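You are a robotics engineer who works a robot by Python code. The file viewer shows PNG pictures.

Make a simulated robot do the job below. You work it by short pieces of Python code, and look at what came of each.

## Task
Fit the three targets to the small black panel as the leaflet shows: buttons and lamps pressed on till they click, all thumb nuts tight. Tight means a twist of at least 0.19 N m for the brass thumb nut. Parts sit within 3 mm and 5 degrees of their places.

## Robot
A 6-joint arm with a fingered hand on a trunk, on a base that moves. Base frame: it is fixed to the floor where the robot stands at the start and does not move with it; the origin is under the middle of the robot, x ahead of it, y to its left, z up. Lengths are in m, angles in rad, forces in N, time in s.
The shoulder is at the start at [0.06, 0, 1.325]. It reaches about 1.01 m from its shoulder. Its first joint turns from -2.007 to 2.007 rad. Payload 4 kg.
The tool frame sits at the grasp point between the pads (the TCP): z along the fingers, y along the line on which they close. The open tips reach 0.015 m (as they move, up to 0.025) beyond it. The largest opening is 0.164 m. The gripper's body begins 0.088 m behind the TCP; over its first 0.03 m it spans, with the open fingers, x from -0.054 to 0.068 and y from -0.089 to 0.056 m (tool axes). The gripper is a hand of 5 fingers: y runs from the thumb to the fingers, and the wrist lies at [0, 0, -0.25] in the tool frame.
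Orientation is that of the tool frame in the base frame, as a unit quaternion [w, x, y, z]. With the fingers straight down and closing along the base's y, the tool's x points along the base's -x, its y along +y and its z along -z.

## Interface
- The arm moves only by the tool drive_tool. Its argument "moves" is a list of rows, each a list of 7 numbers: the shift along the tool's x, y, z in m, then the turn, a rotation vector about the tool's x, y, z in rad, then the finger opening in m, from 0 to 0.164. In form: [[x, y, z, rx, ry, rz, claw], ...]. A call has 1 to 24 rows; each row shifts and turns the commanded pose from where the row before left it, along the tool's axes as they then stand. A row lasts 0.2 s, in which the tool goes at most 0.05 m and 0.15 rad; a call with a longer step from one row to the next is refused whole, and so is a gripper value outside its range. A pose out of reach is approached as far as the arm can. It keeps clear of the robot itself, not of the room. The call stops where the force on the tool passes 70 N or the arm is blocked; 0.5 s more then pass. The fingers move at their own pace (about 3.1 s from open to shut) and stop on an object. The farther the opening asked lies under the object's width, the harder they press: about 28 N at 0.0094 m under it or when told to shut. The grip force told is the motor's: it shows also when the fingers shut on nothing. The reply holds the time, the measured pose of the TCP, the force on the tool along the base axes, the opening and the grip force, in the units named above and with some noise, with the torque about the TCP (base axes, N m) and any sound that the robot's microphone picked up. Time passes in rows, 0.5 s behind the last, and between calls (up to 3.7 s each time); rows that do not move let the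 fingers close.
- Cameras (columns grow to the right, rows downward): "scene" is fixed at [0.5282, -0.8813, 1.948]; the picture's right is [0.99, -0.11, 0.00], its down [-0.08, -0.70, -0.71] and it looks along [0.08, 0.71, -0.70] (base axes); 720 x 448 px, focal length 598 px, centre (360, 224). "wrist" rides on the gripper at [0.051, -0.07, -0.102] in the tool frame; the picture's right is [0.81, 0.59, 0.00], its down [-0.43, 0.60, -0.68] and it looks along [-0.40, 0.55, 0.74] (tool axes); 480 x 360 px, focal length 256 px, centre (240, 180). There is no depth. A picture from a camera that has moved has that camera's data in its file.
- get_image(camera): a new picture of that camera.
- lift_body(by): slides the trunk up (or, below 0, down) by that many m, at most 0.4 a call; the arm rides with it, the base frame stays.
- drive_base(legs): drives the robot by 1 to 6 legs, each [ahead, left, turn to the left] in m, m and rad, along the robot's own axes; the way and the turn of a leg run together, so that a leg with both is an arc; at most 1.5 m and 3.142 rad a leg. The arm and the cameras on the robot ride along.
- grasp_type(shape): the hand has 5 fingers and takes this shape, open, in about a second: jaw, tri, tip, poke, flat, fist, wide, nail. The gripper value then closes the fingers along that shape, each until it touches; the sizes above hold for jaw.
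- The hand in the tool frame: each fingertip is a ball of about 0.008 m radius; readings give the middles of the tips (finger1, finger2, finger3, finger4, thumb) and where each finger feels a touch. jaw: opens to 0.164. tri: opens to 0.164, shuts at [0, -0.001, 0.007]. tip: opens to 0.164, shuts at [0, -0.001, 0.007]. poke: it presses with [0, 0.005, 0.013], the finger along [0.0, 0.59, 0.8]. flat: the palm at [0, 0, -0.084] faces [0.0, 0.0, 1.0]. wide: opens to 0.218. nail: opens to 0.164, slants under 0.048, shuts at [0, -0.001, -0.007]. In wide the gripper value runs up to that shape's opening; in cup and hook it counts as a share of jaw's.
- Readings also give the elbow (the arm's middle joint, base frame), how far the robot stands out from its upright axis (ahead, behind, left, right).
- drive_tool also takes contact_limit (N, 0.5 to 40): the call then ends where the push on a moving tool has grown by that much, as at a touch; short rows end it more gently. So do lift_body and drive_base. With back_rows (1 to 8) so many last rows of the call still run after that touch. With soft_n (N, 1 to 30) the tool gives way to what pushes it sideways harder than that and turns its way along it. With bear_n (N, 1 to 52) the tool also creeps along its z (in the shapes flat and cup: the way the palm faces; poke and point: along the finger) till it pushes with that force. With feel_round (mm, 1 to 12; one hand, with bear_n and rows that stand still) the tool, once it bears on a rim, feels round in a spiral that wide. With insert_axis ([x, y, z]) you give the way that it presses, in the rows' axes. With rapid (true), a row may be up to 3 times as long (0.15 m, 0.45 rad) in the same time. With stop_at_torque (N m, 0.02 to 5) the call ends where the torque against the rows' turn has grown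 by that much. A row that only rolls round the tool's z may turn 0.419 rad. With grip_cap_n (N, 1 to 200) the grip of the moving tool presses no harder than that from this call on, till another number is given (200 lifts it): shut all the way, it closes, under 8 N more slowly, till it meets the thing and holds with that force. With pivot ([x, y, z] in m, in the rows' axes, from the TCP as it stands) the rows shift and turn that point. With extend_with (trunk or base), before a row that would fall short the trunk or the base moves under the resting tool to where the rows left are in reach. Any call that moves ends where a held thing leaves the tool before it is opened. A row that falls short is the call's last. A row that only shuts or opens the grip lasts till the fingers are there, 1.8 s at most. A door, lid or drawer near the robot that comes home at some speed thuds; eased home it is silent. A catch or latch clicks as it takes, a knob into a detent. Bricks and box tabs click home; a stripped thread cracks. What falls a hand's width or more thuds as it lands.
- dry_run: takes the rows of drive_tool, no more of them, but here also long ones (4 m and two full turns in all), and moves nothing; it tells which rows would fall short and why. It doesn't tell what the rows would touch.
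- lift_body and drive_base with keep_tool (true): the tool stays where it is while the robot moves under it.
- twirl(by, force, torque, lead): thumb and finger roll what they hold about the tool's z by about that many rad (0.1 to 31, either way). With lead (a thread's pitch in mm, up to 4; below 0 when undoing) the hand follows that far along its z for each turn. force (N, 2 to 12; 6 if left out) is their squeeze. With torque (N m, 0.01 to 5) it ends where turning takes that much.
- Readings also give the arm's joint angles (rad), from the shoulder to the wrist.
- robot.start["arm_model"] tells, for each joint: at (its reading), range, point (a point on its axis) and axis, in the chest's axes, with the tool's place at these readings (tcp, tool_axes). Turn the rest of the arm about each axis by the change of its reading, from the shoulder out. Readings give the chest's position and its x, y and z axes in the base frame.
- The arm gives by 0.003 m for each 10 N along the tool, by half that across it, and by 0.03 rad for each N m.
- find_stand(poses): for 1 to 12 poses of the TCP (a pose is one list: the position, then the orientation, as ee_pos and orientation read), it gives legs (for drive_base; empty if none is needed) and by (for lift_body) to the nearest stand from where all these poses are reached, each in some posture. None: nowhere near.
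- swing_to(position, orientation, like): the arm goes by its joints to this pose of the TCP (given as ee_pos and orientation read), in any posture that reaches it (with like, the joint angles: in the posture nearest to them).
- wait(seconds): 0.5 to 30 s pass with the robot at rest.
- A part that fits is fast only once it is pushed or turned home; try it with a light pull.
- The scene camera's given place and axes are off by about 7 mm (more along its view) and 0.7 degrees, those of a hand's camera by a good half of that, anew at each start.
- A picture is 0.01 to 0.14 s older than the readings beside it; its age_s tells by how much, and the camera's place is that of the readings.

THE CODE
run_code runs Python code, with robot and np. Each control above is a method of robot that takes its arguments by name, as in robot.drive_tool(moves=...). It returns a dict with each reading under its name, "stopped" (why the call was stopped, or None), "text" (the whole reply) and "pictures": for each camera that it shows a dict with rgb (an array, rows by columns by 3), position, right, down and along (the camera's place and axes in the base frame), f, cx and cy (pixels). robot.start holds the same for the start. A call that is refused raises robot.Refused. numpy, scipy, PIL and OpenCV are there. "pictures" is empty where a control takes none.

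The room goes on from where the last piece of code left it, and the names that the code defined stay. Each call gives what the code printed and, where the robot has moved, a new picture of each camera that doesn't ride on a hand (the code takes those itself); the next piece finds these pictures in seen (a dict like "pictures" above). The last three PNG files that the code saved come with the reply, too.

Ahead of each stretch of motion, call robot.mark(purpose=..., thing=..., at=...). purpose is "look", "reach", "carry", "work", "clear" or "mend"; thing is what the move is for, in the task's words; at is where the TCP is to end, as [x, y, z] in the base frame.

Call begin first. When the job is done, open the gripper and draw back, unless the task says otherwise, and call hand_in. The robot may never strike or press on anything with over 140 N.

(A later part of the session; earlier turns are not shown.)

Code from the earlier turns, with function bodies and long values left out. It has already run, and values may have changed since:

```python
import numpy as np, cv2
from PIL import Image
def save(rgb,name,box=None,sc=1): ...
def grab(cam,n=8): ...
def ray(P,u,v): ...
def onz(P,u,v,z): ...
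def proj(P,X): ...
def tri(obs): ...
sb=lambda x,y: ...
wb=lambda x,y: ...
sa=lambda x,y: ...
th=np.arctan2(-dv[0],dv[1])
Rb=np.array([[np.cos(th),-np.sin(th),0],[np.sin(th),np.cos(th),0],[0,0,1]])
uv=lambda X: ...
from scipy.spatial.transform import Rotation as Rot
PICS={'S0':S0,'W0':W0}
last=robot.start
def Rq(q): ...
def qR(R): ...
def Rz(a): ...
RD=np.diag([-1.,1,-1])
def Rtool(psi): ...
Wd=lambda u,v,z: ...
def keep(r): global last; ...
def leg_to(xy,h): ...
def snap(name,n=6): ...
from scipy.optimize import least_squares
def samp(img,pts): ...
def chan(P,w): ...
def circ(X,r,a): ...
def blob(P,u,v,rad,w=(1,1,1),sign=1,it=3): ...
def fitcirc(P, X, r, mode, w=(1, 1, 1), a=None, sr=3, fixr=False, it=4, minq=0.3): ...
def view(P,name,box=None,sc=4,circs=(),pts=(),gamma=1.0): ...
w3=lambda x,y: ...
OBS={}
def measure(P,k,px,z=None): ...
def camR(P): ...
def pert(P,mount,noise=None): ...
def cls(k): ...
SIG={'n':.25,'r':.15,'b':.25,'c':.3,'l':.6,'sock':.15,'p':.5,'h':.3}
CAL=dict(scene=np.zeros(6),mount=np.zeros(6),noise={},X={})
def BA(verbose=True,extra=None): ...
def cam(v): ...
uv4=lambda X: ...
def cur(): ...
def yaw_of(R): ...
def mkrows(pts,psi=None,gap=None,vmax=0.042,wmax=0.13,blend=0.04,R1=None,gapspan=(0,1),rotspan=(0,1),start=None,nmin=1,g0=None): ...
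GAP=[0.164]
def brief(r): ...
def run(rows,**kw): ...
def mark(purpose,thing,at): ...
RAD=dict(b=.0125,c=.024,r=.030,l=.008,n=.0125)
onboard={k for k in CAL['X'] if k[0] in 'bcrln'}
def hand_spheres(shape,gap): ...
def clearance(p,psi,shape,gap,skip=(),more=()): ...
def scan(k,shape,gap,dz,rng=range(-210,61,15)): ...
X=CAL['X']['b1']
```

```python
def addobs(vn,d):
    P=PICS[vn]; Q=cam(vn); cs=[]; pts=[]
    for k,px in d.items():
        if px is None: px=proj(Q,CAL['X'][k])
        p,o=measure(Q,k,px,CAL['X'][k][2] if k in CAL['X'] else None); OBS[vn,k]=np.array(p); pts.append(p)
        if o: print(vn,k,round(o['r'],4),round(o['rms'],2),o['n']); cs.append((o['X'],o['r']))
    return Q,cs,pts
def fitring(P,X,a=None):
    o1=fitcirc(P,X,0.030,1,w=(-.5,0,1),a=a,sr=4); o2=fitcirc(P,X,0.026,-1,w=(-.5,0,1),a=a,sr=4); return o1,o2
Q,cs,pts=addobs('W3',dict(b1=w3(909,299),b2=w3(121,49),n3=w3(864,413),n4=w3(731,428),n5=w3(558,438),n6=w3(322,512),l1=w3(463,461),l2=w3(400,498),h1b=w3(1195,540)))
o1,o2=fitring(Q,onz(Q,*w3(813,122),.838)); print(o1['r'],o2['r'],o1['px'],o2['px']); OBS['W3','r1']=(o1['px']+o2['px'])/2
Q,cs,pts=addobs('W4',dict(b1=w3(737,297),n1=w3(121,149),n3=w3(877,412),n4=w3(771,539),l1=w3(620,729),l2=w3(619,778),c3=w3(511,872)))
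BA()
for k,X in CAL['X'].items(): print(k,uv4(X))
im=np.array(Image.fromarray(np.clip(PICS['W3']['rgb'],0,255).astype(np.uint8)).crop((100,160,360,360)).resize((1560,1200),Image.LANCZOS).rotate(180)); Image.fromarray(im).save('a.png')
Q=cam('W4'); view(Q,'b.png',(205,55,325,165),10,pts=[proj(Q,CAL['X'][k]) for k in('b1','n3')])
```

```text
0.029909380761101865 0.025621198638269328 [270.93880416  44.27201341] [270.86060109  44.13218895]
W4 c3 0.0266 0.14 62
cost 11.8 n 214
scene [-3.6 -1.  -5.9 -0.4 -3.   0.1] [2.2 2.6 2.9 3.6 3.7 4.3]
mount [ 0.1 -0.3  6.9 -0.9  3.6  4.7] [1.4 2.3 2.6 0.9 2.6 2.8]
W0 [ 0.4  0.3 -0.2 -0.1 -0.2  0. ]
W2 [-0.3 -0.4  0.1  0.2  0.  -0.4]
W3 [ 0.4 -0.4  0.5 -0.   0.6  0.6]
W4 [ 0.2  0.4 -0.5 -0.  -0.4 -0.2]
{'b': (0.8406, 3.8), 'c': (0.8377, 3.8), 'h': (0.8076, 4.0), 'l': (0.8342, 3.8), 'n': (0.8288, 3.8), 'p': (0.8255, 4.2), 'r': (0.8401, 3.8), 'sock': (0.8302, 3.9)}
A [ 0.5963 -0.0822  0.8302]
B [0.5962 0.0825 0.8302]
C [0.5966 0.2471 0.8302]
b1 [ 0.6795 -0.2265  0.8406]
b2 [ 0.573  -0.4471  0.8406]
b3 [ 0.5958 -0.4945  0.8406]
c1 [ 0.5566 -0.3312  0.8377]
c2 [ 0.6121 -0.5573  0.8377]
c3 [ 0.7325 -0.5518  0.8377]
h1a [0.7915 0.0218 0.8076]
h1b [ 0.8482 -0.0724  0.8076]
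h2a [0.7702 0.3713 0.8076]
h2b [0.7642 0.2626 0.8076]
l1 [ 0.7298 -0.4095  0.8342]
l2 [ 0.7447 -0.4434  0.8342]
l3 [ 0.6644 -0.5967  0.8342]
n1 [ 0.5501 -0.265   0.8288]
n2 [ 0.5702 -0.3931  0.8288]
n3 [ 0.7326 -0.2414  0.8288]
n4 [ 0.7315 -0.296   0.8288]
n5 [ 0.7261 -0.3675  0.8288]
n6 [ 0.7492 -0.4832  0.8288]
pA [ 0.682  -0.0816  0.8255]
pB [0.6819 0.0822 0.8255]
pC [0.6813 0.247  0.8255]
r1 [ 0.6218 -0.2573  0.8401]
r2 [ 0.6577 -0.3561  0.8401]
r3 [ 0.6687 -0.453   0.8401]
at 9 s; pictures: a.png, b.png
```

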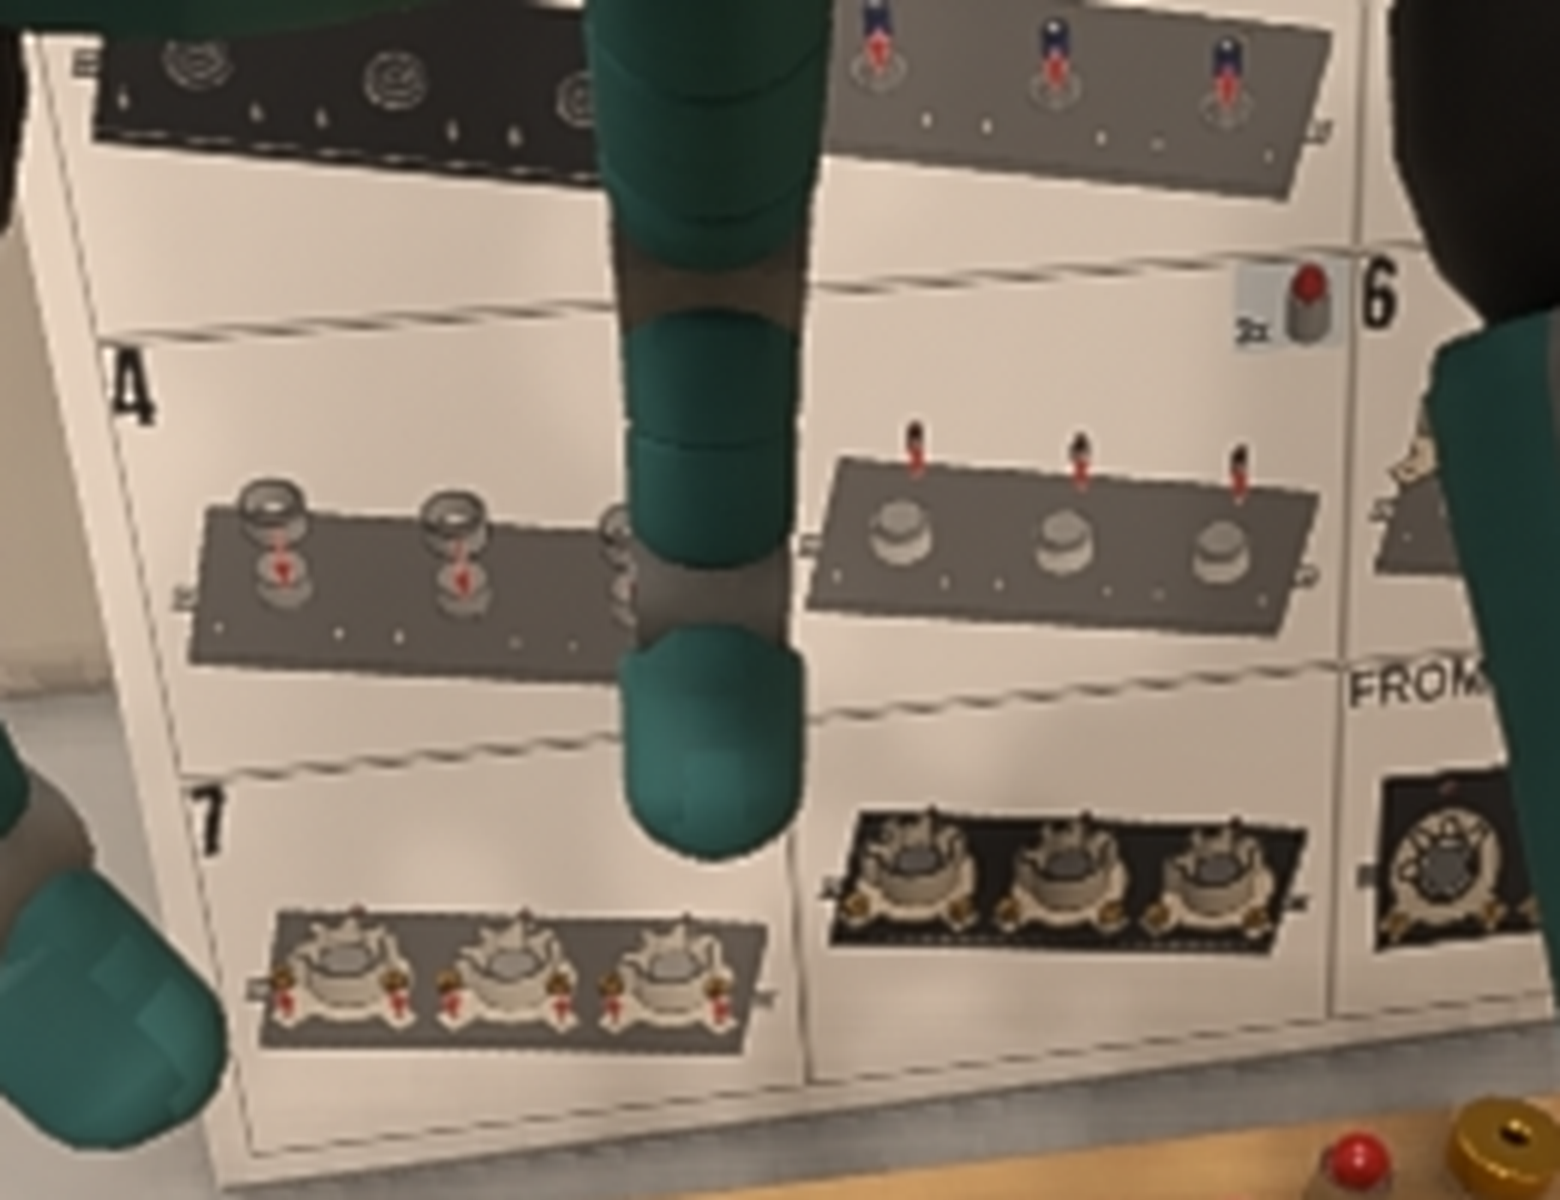

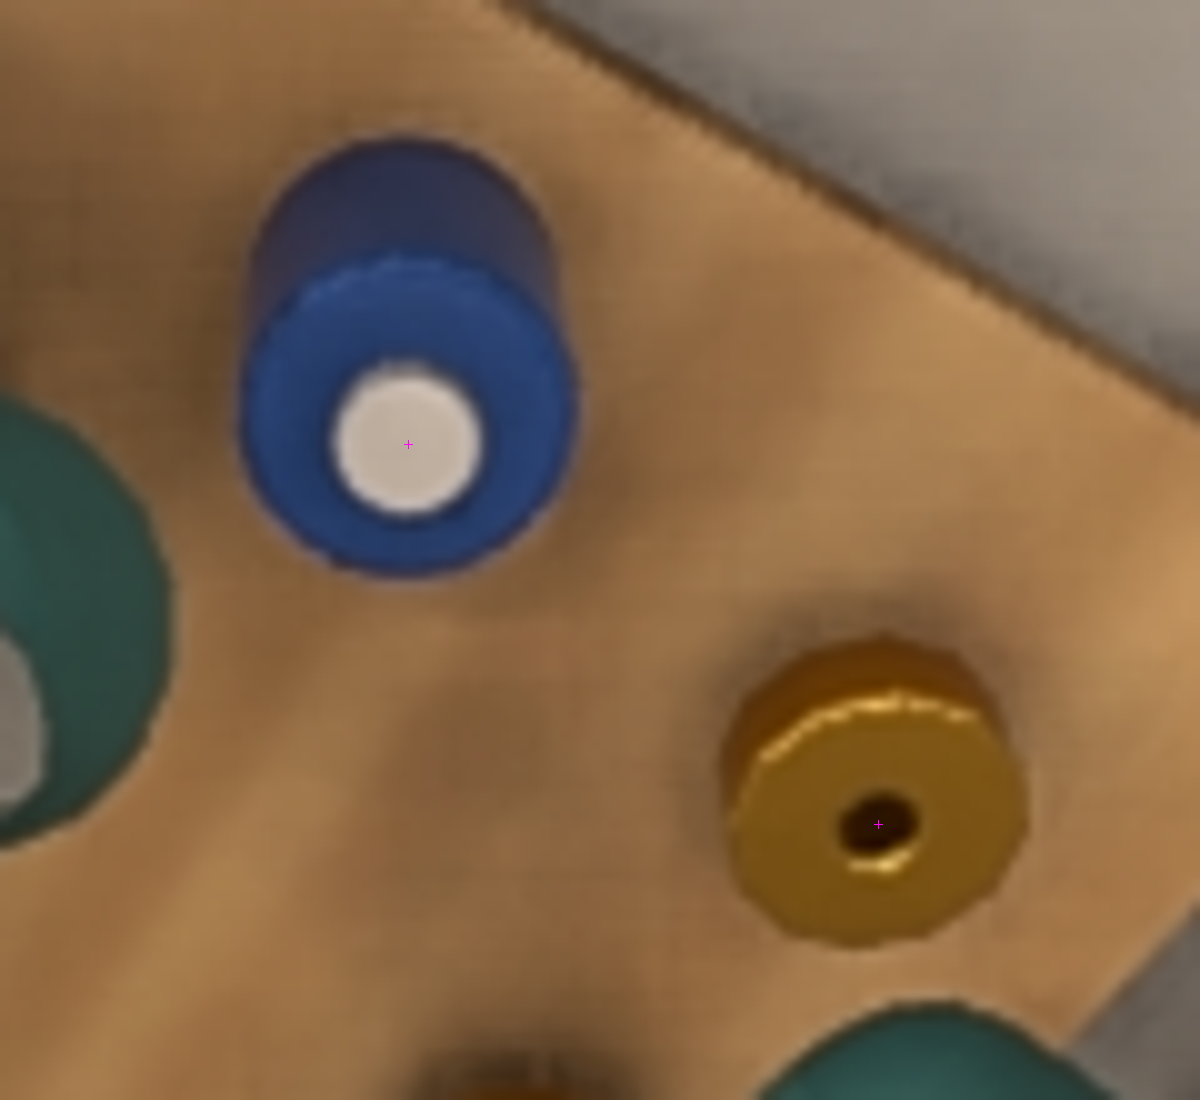

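```python
# nominal mount from readings
Ms=[];ps=[]
for v in('W0','W1','W2','W3','W4'):
    P=PICS[v]; R=Rq(P['q']); Ms.append(R.T@camR(P)); ps.append(R.T@(P['position']-P['ee'])); print(v,ps[-1].round(4),Ms[-1][:,2].round(4),Ms[-1][:,0].round(4))
az=np.radians(-54); el=np.arccos(0.7368)
al=np.array([-np.cos(az)*np.sin(el),-np.sin(az)*np.sin(el),np.cos(el)]); ri=np.array([-np.sin(az),np.cos(az),0]); MN=np.stack([ri,np.cross(al,ri),al],1); PN=np.array([.0510,-.0702,-.102]); print(MN.T)
def toolcam(P,m=None):
    Q=dict(P); Q.update(position=PN,right=MN[:,0],down=MN[:,1],along=MN[:,2]); return pert(Q,CAL['mount'] if m is None else m)
def sph(Q,X,r):
    d=X-Q['position']; L=np.linalg.norm(d); d/=L; a=np.cross(d,[0,0,1.]); a/=np.linalg.norm(a); b=np.cross(d,a); t=np.linspace(0,2*np.pi,30,endpoint=False)
    return proj(Q,X+r*(np.outer(np.cos(t),a)+np.outer(np.sin(t),b)))
ims=[]
for v in('W3','W4'):
    Q=toolcam(PICS[v]); box=(90,20,390,280)
    I=view(Q,'t.png',box,4)
    for X in PICS[v]['tips'][[1,2,4]]:
        for p in sph(Q,X,.008): cv2.circle(I,tuple(np.round((p-box[:2])*4).astype(int).tolist()),2,(255,255,0),-1)
    Image.fromarray(I).save(v+'.png')
```

```text
W0 [ 0.051  -0.0713 -0.1026] [-0.3985  0.5459  0.7371] [0.8093 0.5874 0.0025]
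W1 [ 0.0515 -0.0702 -0.1025] [-0.3981  0.5471  0.7363] [0.81   0.5865 0.0021]
W2 [ 0.0522 -0.0703 -0.1032] [-0.3969  0.5478  0.7365] [ 8.096e-01  5.869e-01 -3.000e-04]
W3 [ 0.0516 -0.0721 -0.1015] [-0.3967  0.5472  0.737 ] [0.8102 0.5861 0.001 ]
W4 [ 0.0518 -0.071  -0.103 ] [-0.3957  0.5484  0.7367] [ 8.109e-01  5.852e-01 -1.000e-04]
[[ 0.80901699  0.58778525  0.        ]
 [-0.43308017  0.59608372 -0.67611076]
 [-0.39740793  0.5469851   0.7368    ]]
at 9 s; pictures: W3.png, t.png, W4.png
```

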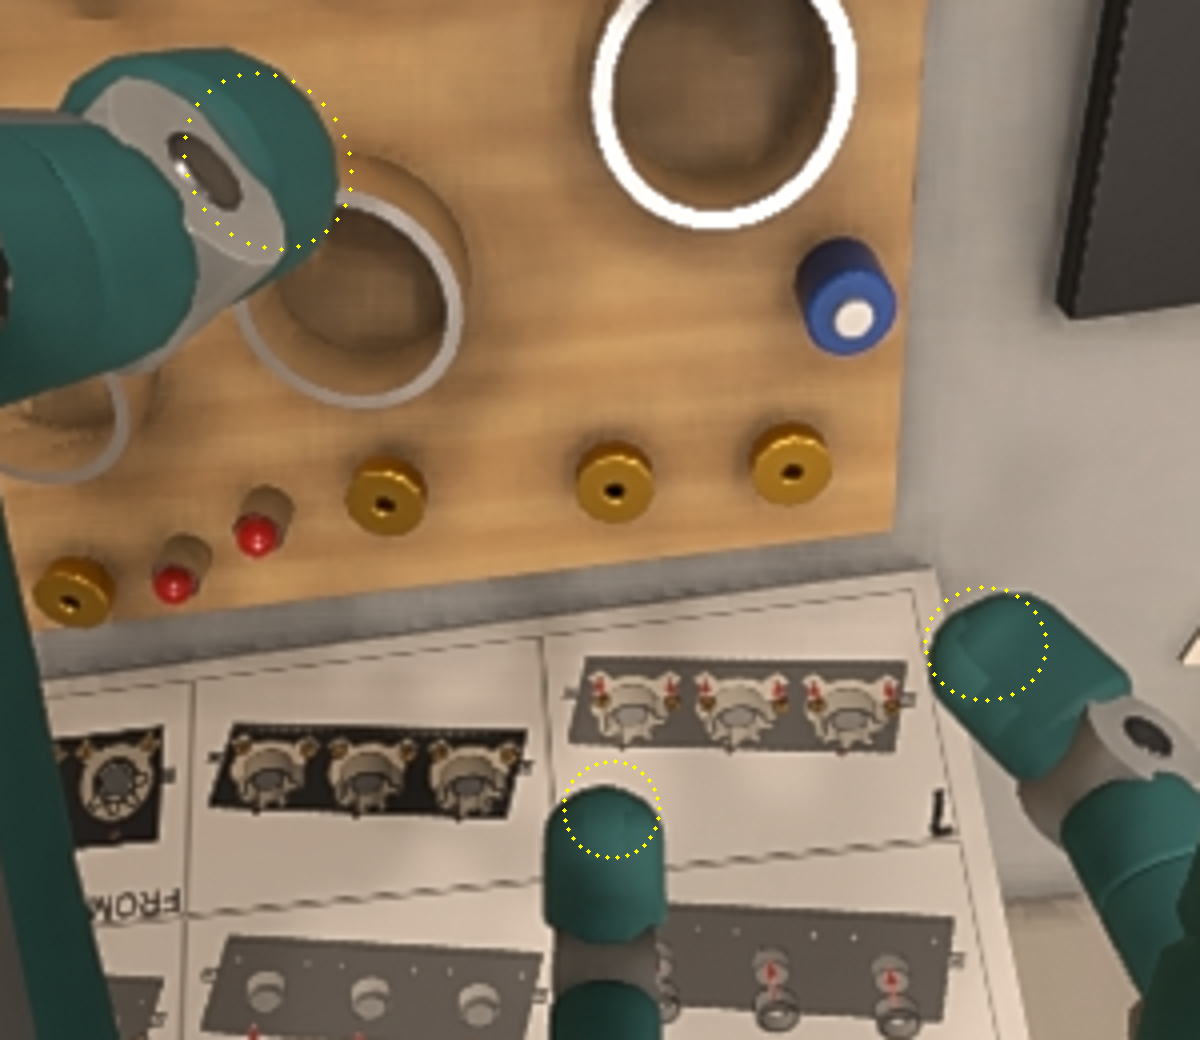

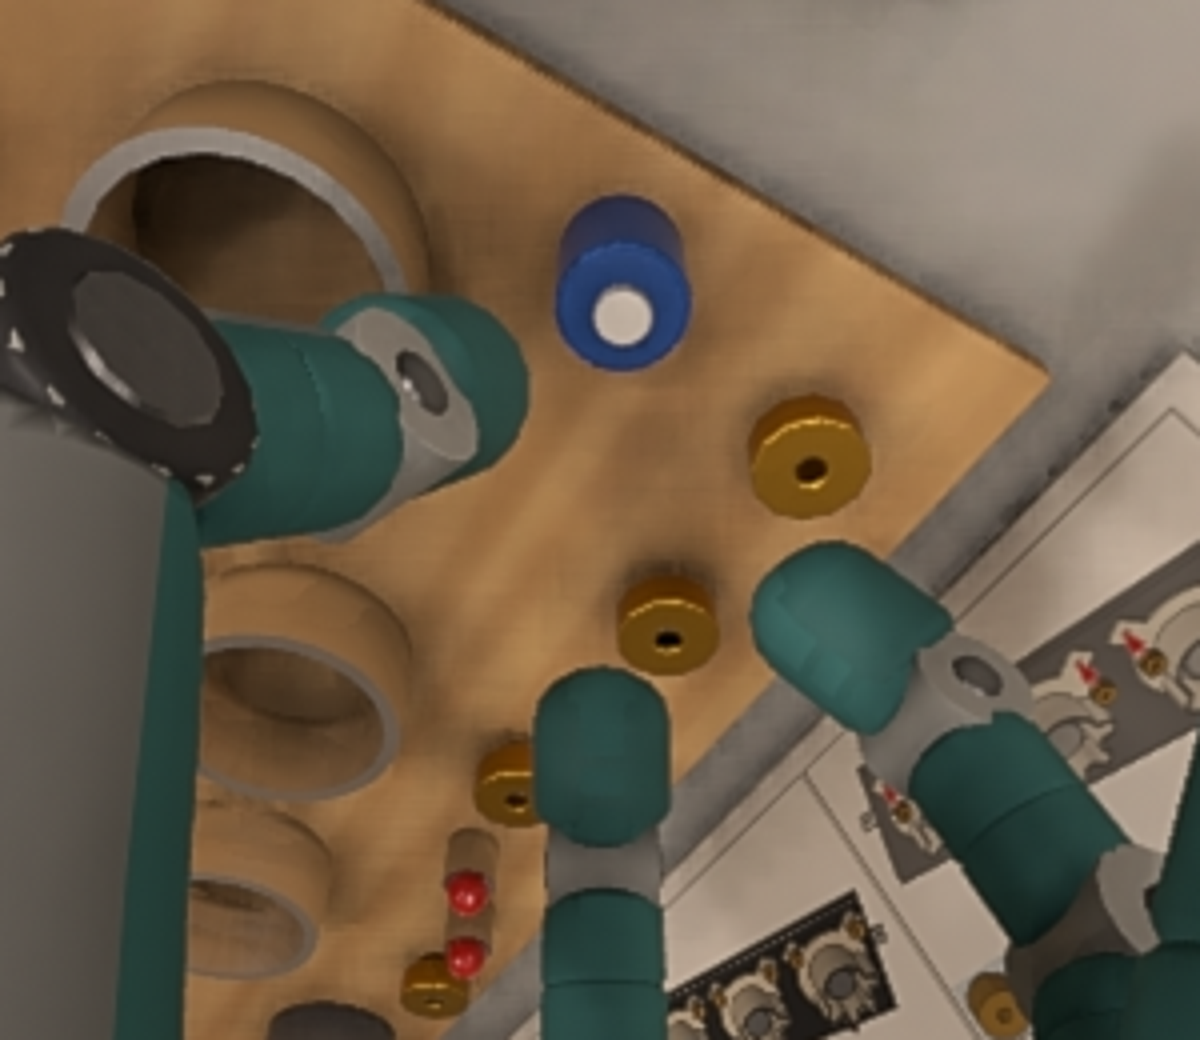

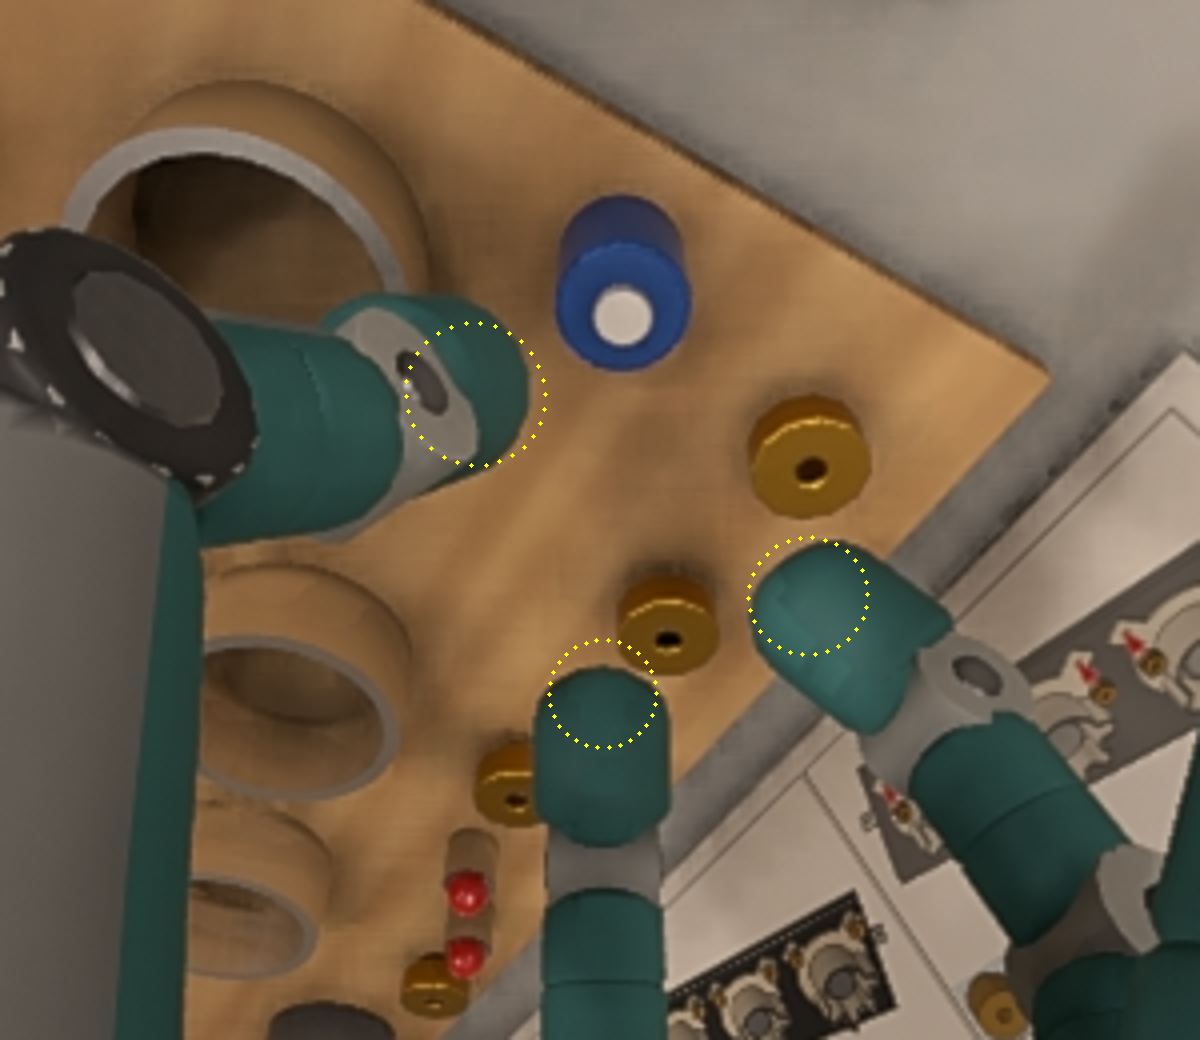

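```python
print(PICS['W1']['position'],PICS['W2']['position'],PICS['W1']['along'],PICS['W2']['along'])
def edges(P,X,r,mode,w,a,sr):
    im=chan(P,w); p=proj(P,circ(X,r,a)); t=proj(P,circ(X,r,a+.01))-p; n=np.stack([t[:,1],-t[:,0]],1); n/=np.linalg.norm(n,axis=1)[:,None]
    n*=np.sign(((p-proj(P,X))*n).sum(1))[:,None]; s=np.arange(-sr,sr+.01,.1); pts=p[:,None]+n[:,None]*s[None,:,None]
    g=samp(im,pts-n[:,None]*.6)-samp(im,pts+n[:,None]*.6); g=np.abs(g) if mode==0 else g*mode
    j=g.argmax(1); q=g.max(1); return p+n*s[j][:,None],n,(j>0)&(j<len(s)-1)&(q>.3*np.median(q))
def fitzr(P,X,r,mode,w=(1,1,1),a=None,sr=3,fixr=False):
    X=np.array(X,float)
    if a is None: a=np.linspace(0,2*np.pi,72,endpoint=False)
    for k in range(4):
        e,n,ok=edges(P,X,r,mode,w,a,sr if k<2 else 1.5)
        o=least_squares(lambda x:((proj(P,circ([X[0],X[1],x[0]],r if fixr else x[1],a))-e)*n).sum(1)[ok],[X[2],r],loss='cauchy',f_scale=.3,x_scale=1e-3); X[2]=o.x[0]; r=r if fixr else o.x[1]
    return X,r,float(np.median(np.abs(o.fun)))
def arc(P,X,c,half,n=40):  # arc of a circle at X: c=0 faces the camera, pi is the far side
    d=P['position']-X; return np.arctan2(d[1],d[0])+c+np.linspace(-1,1,n)*np.radians(half)
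Q=cam('W4'); X=CAL['X']['b1']
o=fitcirc(Q,X,.005,1); print('plunger',o['r'],uv4(o['X'])); X=o['X']
t=fitzr(Q,X-[0,0,.003],.012,1,(-1,0,1),arc(Q,X,np.pi,100)); print('top',t)
b=fitzr(Q,X-[0,0,.029],.012,1,(-1,0,1),arc(Q,X,0,70),sr=4); print('bot',b)
Xn=CAL['X']['n3']; tn=fitzr(Q,Xn,.012,1,(.5,.5,-2),arc(Q,Xn,np.pi,80)); bn=fitzr(Q,Xn-[0,0,.008],.012,1,(.5,0,-2),arc(Q,Xn,0,70)); print('nut',tn,bn)
Xr=CAL['X']['r1']; br=fitzr(Q,Xr-[0,0,.026],.03,0,(1,1,1),arc(Q,Xr,.3,50),fixr=True); print('ringbot',br)
view(Q,'a.png',(100,30,325,165),6,circs=[t[:2],b[:2],tn[:2],bn[:2],br[:2]])
# board and panel corner heights
print('board corner',[uv4(tri([(cam('W4'),*w3(1057,343)),(cam('W3'),*w3(940,457)),(cam('W2'),*w3(651,516)),(cam('S0'),*sb(680,525))])[0])])
print('panel corner top',uv4(tri([(cam('W3'),*w3(1076,298)),(cam('W2'),*w3(776,514)),(cam('S0'),*sb(546,512))])[0]))
Q=cam('W2'); view(Q,'b.png',(270,110,390,240),10)
```

```text
[ 0.6668 -0.2082  1.2038] [ 0.6649 -0.2098  1.2044] [ 0.1529  0.6579 -0.7374] [ 0.1529  0.6583 -0.737 ]
plunger 0.004923135453679883 [ 0.6795 -0.2266  0.8406]
top (array([0.71400675, 0.05764311, 0.83702941]), np.float64(0.011753961571705728), 0.09857265511302066)
bot (array([0.71400675, 0.05764311, 0.81528994]), np.float64(0.011724275969241747), 0.0007733074808295181)
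nut (array([0.76861362, 0.06481885, 0.82902284]), np.float64(0.012294587958968619), 0.10564563549975042) (array([0.76861362, 0.06481885, 0.81975624]), np.float64(0.012063026599868907), 0.09844324356516382)
ringbot (array([0.67287398, 0.00685331, 0.8154103 ]), 0.03, 0.10014324754054885)
board corner [array([ 0.7708, -0.2063,  0.8125])]
panel corner top [ 0.7005 -0.1589  0.8152]
at 9 s; pictures: a.png, b.png
```

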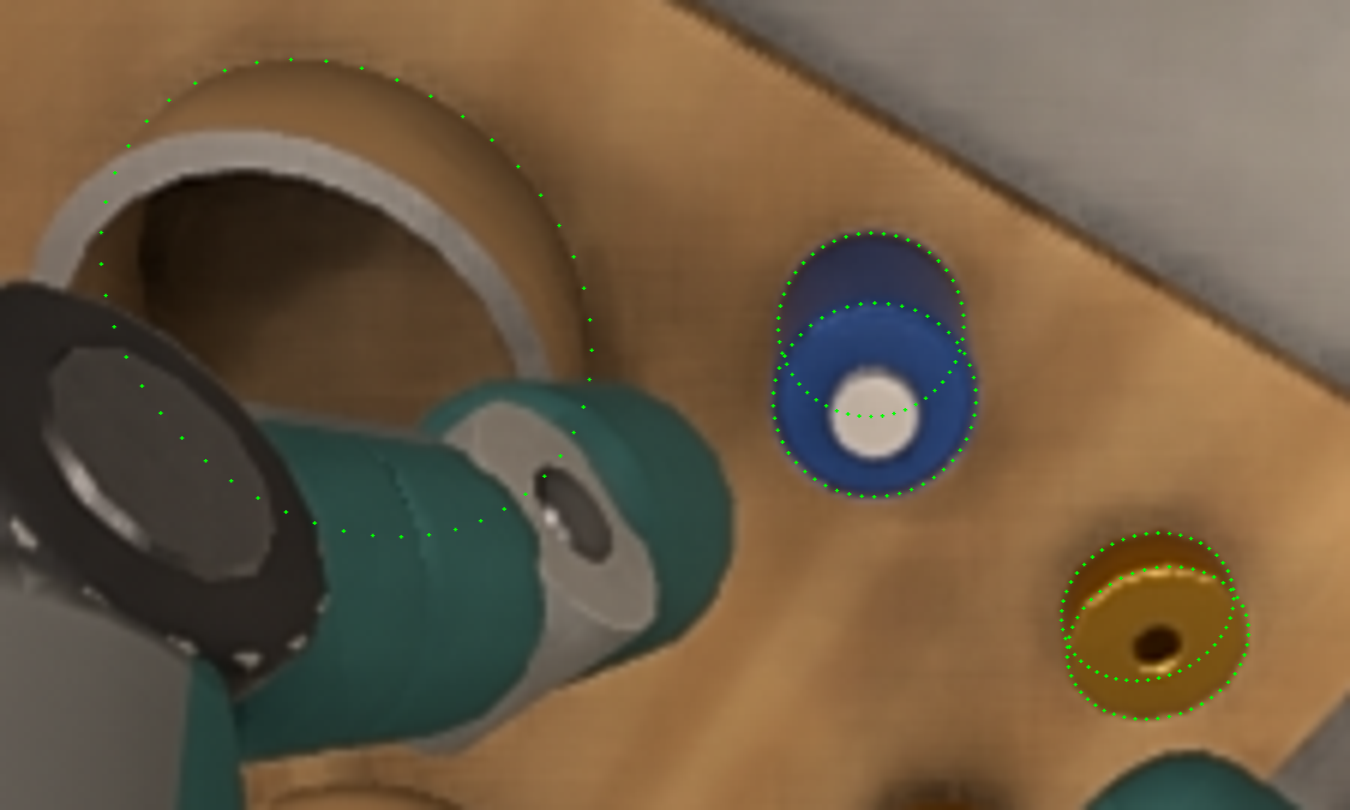

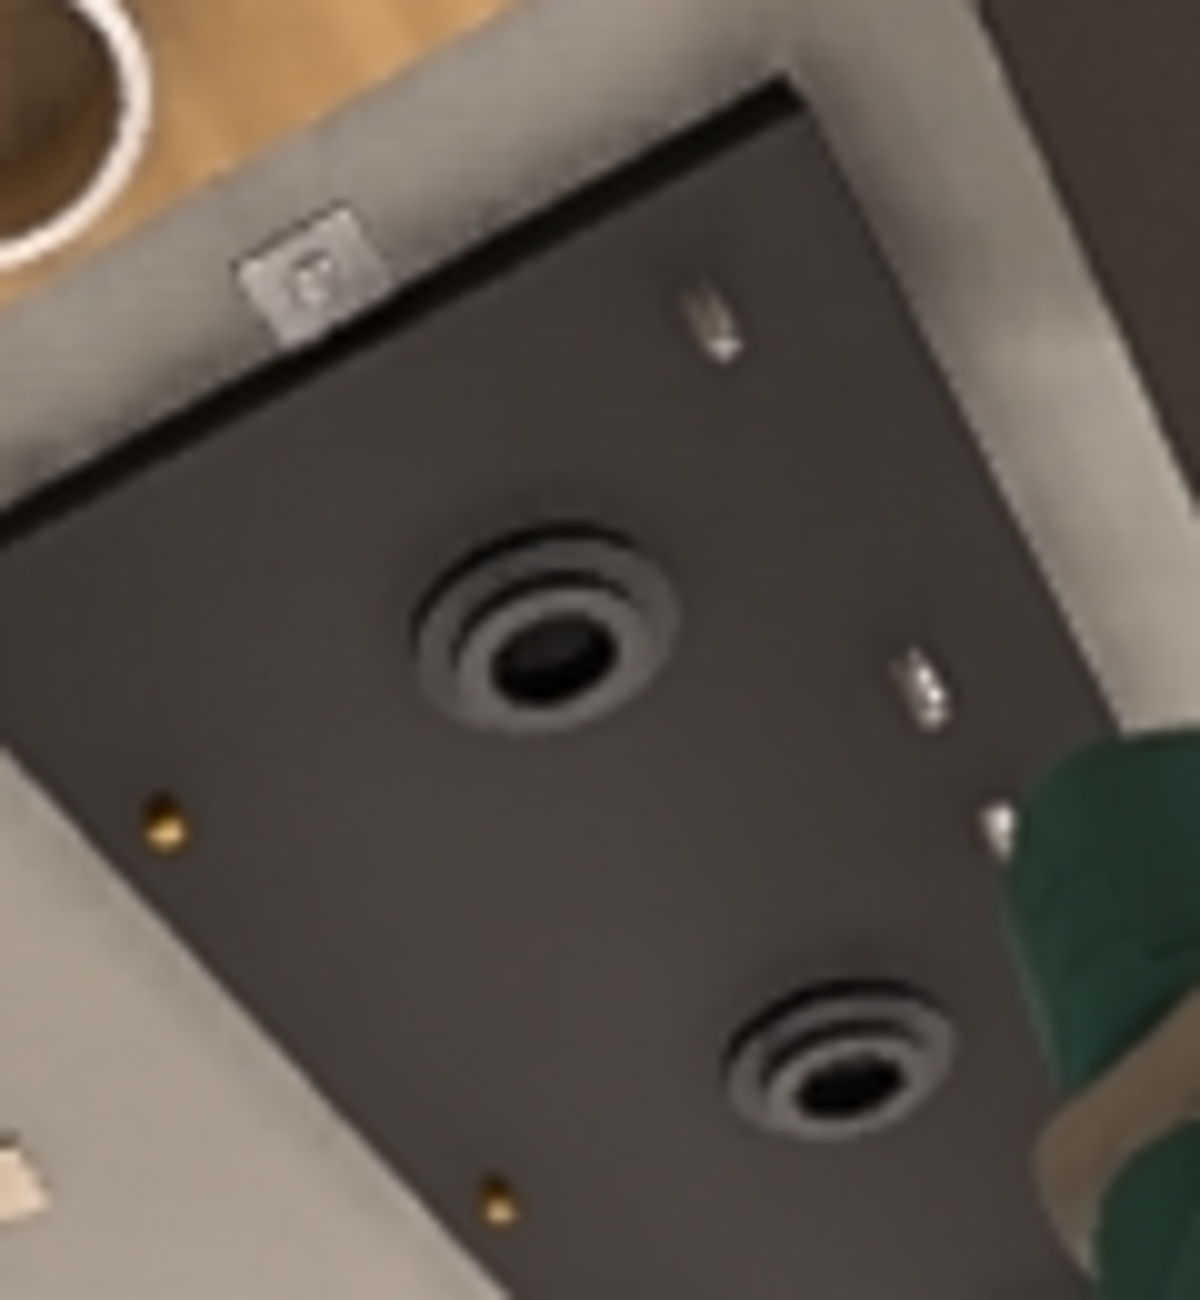

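```python
def snap(name,n=6):
    P=grab('wrist',n); P['ee']=np.array(last['ee_pos']); P['q']=last['orientation']; P['tips']=np.array(last['fingertips']); P['rawpos']=np.array(P['position'])
    R=camR(P)@MN.T; P['position']=(P['rawpos']+P['ee']+R@PN)/2; PICS[name]=P; return P
for v in('W0','W1','W2','W3','W4'):
    P=PICS[v]; P['rawpos']=np.array(P['position']); R=camR(P)@MN.T; P['position']=(P['rawpos']+P['ee']+R@PN)/2
BA()
def tcp_of(Q):
    T=toolcam(Q); R=camR(Q)@camR(T).T; return Q['position']-R@T['position'],R
p,R=tcp_of(cam('W4')); print(uv4(p),uv4(CAL['X']['b1']),R[:,2])
X=CAL['X']['b1'].copy(); tgt=X+[0,0,-0.0036]
mark('reach','blue switch',tgt)
run(mkrows([tgt+[0,0,.03],tgt],psi=np.radians(-115),gap=0.036,start=(p,R),vmax=.025))
W5=snap('W5'); print(last['fingertips'])
Q=cam('W5'); view(Q,'a.png',(120,80,360,280),5,pts=[proj(Q,CAL['X'][k]) for k in('b1','n3','n4')])
```

```text
cost 10.6 n 214
scene [-3.4 -0.4 -5.  -0.9 -2.8 -0.2] [2.2 2.6 2.9 3.6 3.7 4.3]
mount [ 0.2 -1.1  7.8 -0.6  3.2  4.3] [1.4 2.3 2.6 0.9 2.6 2.8]
W0 [ 0.4  0.1 -0.3  0.  -0.3  0.1]
W2 [-0.1 -0.3  0.2  0.   0.3 -0.1]
W3 [ 0.1 -0.1  0.4 -0.2  0.2  0.1]
W4 [ 0.2  0.3 -0.4  0.1 -0.2 -0.1]
{'b': (0.8402, 3.8), 'c': (0.8373, 3.8), 'h': (0.8072, 4.0), 'l': (0.8337, 3.8), 'n': (0.8284, 3.8), 'p': (0.8251, 4.2), 'r': (0.8397, 3.8), 'sock': (0.8298, 3.9)}
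[ 0.6783 -0.2312  0.9058] [ 0.6798 -0.2264  0.8402] [ 0.00128243 -0.00124804 -0.9999984 ]
t 10.4 uvz [ 0.6803 -0.228   0.8365] psi -115.0 tilt [ 1. -1.] F [-0.1, -0.6, -1.2] T [0.0, 0.02, -0.01] gap 0.0362 grip 0.0 q7 0.279 stop None
   > joints allow a turn about the tool's z of: [2.618, -3.316]
[[0.1022, -0.0327, -0.002], [0.0135, 0.0186, 0.0047], [-0.0127, 0.0181, 0.0055], [-0.103, -0.0334, -0.0026], [-0.0004, -0.0214, 0.0035]]
at 10 s; pictures: scene, a.png
```

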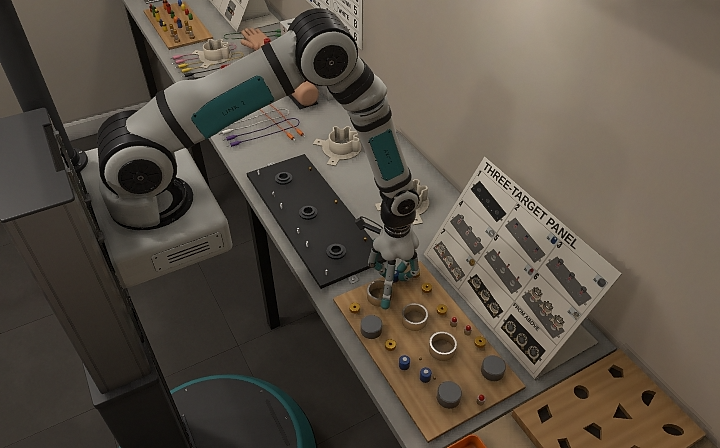

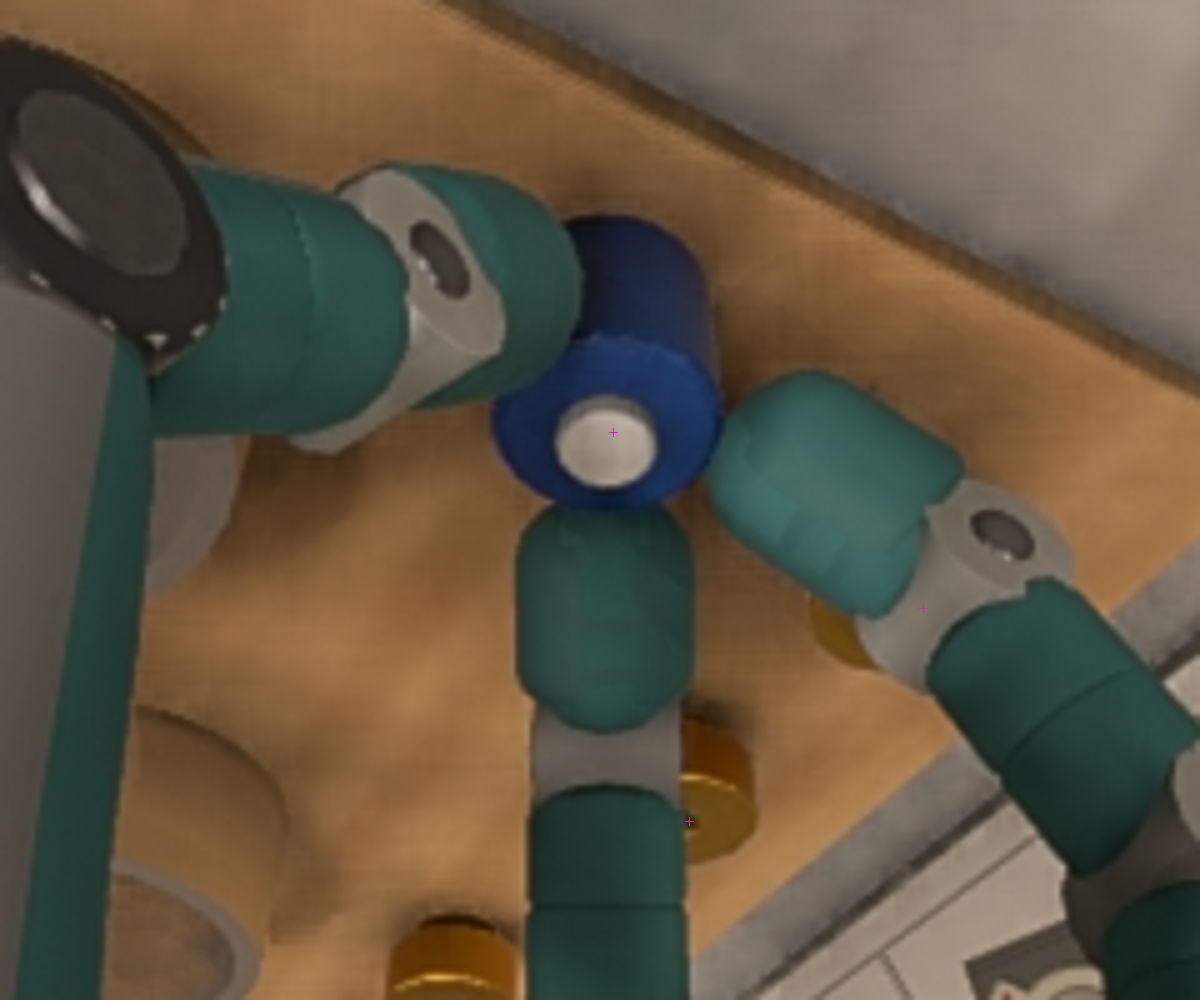

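```python
r=run([[0,0,.0015,0,0,0,0.014],[0,0,0,0,0,0,0.014],[0,0,0,0,0,0,0.014],[0,0,0,0,0,0,0.014]],grip_cap_n=14)
print(r['text'])
W6=snap('W6')
Q=toolcam(W6); box=(120,80,360,280); I=view(Q,'a.png',box,5)
for X in W6['tips'][[1,2,4]]:
    for p in sph(Q,X,.008): cv2.circle(I,tuple(np.round((p-box[:2])*5).astype(int).tolist()),2,(255,255,0),-1)
Image.fromarray(I).save('a.png')
```

```text
t 11.8 uvz [ 0.6805 -0.2266  0.8343] psi -115.0 tilt [ 1. -1.] F [-0.5, 0.5, 0.0] T [0.0, 0.01, 0.02] gap 0.02 grip 14.2 q7 0.278 stop None
   > mean force: [-0.06, 0.25, 0.37]
   > touch: [-, [0.0071, 0.01, 0.0052], [-0.0069, 0.0092, 0.0058], -, [0.0004, -0.0123, 0.006]]
   > joints allow a turn about the tool's z of: [2.618, -3.316]
clock: 11.8
ee_pos: [0.7149, 0.0581, 0.8343]
orientation: [0.001, 0.719, 0.695, 0.0]
force: [-0.5, 0.5, 0.0]
mean force: [-0.06, 0.25, 0.37]
torque: [0.0, 0.01, 0.02]
finger_gap: 0.02
grasp_force: 14.2
shape: tri
fingertips: [[0.1041, -0.0335, -0.0027], [0.0095, 0.0135, 0.006], [-0.0108, 0.0139, 0.0059], [-0.1037, -0.0342, -0.0038], [0.0006, -0.017, 0.0064]]
touch: [-, [0.0071, 0.01, 0.0052], [-0.0069, 0.0092, 0.0058], -, [0.0004, -0.0123, 0.006]]
joint angles: [0.157, 1.072, 0.0, 1.766, -0.003, 0.302, 0.278]
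elbow: [0.5592, 0.0196, 1.4598]
joints allow a turn about the tool's z of: [2.618, -3.316]
trunk travel left (down, up): [-0.853, 0.137]
robot x, y, heading: [0.1848, -0.0808, 0.405]
stands out: [0.605, 0.333, 0.308, 0.312]
chest position: [0.1886, -0.0818, 1.3242]
chest axes: [[0.9219, 0.3875, -0.0019], [-0.3875, 0.9219, -0.0005], [0.0015, 0.0012, 1.0]]
at 12 s; pictures: scene, a.png
```

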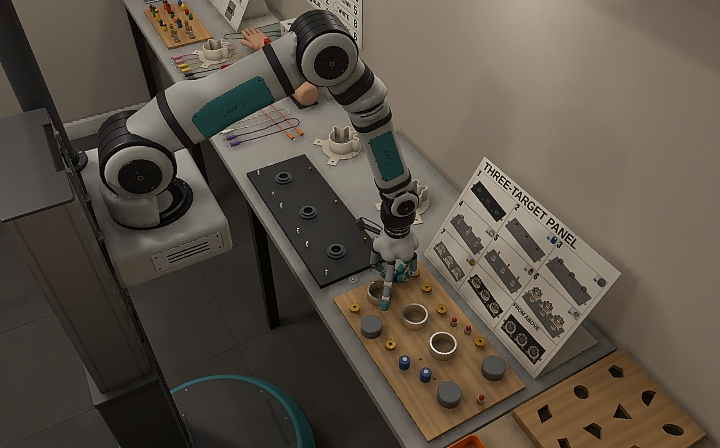

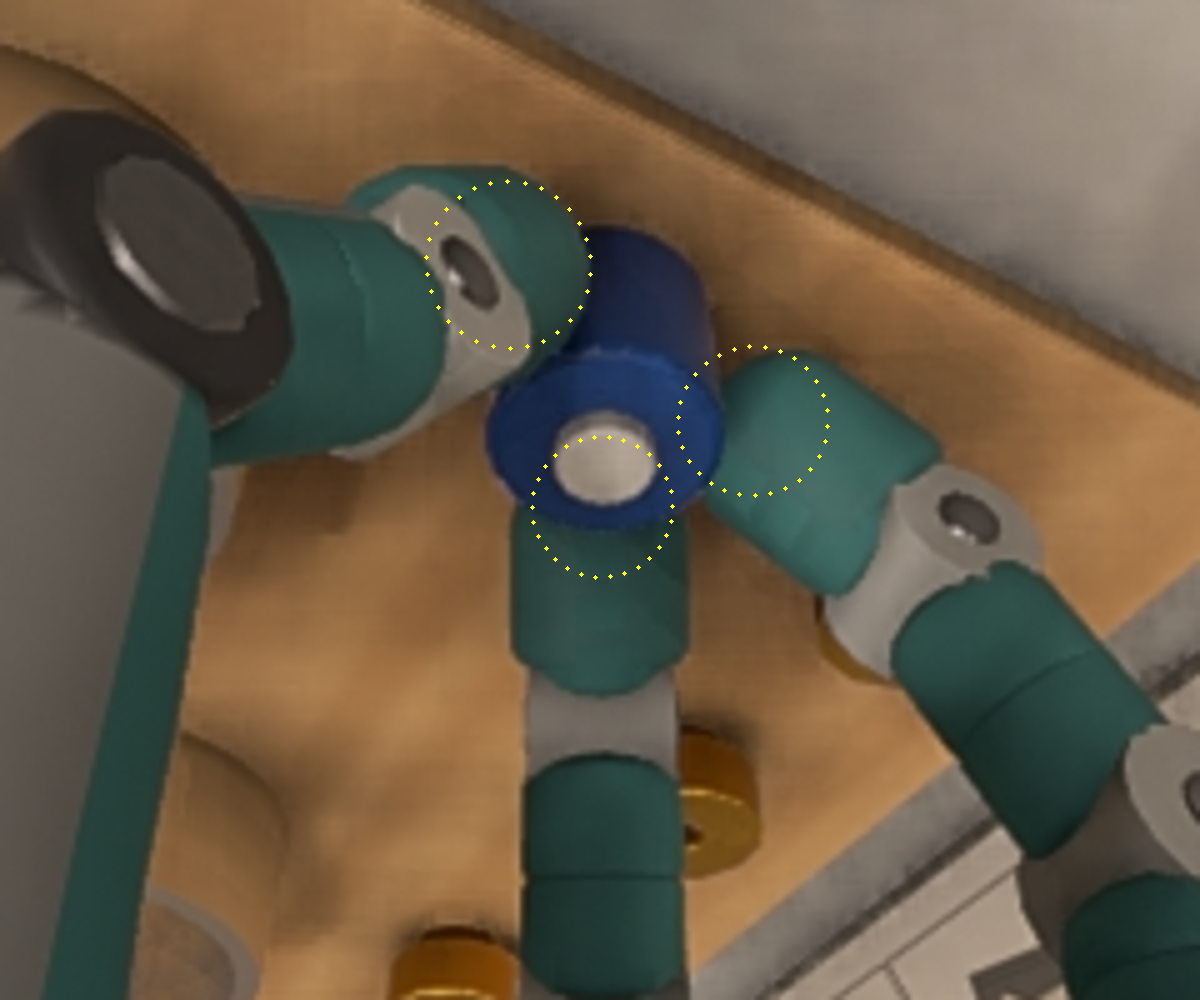

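```python
addobs('W5',dict(b1=(120+606/5,80+445/5)))
p,R=cur(); C=CAL['X']['C']
tgt=np.r_[C[:2],0.882]
mark('carry','blue switch',np.r_[C[:2],0.84])
run(mkrows([p+[0,0,.07],np.r_[C[:2],0.905],tgt],psi=np.radians(-115),blend=.045))
W7=snap('W7'); Q=cam('W7')
view(Q,'a.png',None,3,pts=[proj(Q,X_) for k,X_ in CAL['X'].items() if (X_-Q['position'])@Q['along']>0.05])
view(Q,'b.png',(170,40,310,200),8)
```

```text
t 15.4 uvz [0.5944 0.2472 0.8811] psi -115.0 tilt [-0. -3.] F [0.2, 0.6, 0.2] T [-0.01, 0.0, 0.0] gap 0.0199 grip 13.6 q7 1.222 stop None
   > touch: [-, [0.0086, 0.0096, 0.0064], [-0.0073, 0.0093, 0.0063], -, [0.0007, -0.012, 0.0055]]
   > joints allow a turn about the tool's z of: [1.745, -4.189]
at 15 s; pictures: scene, a.png, b.png
```

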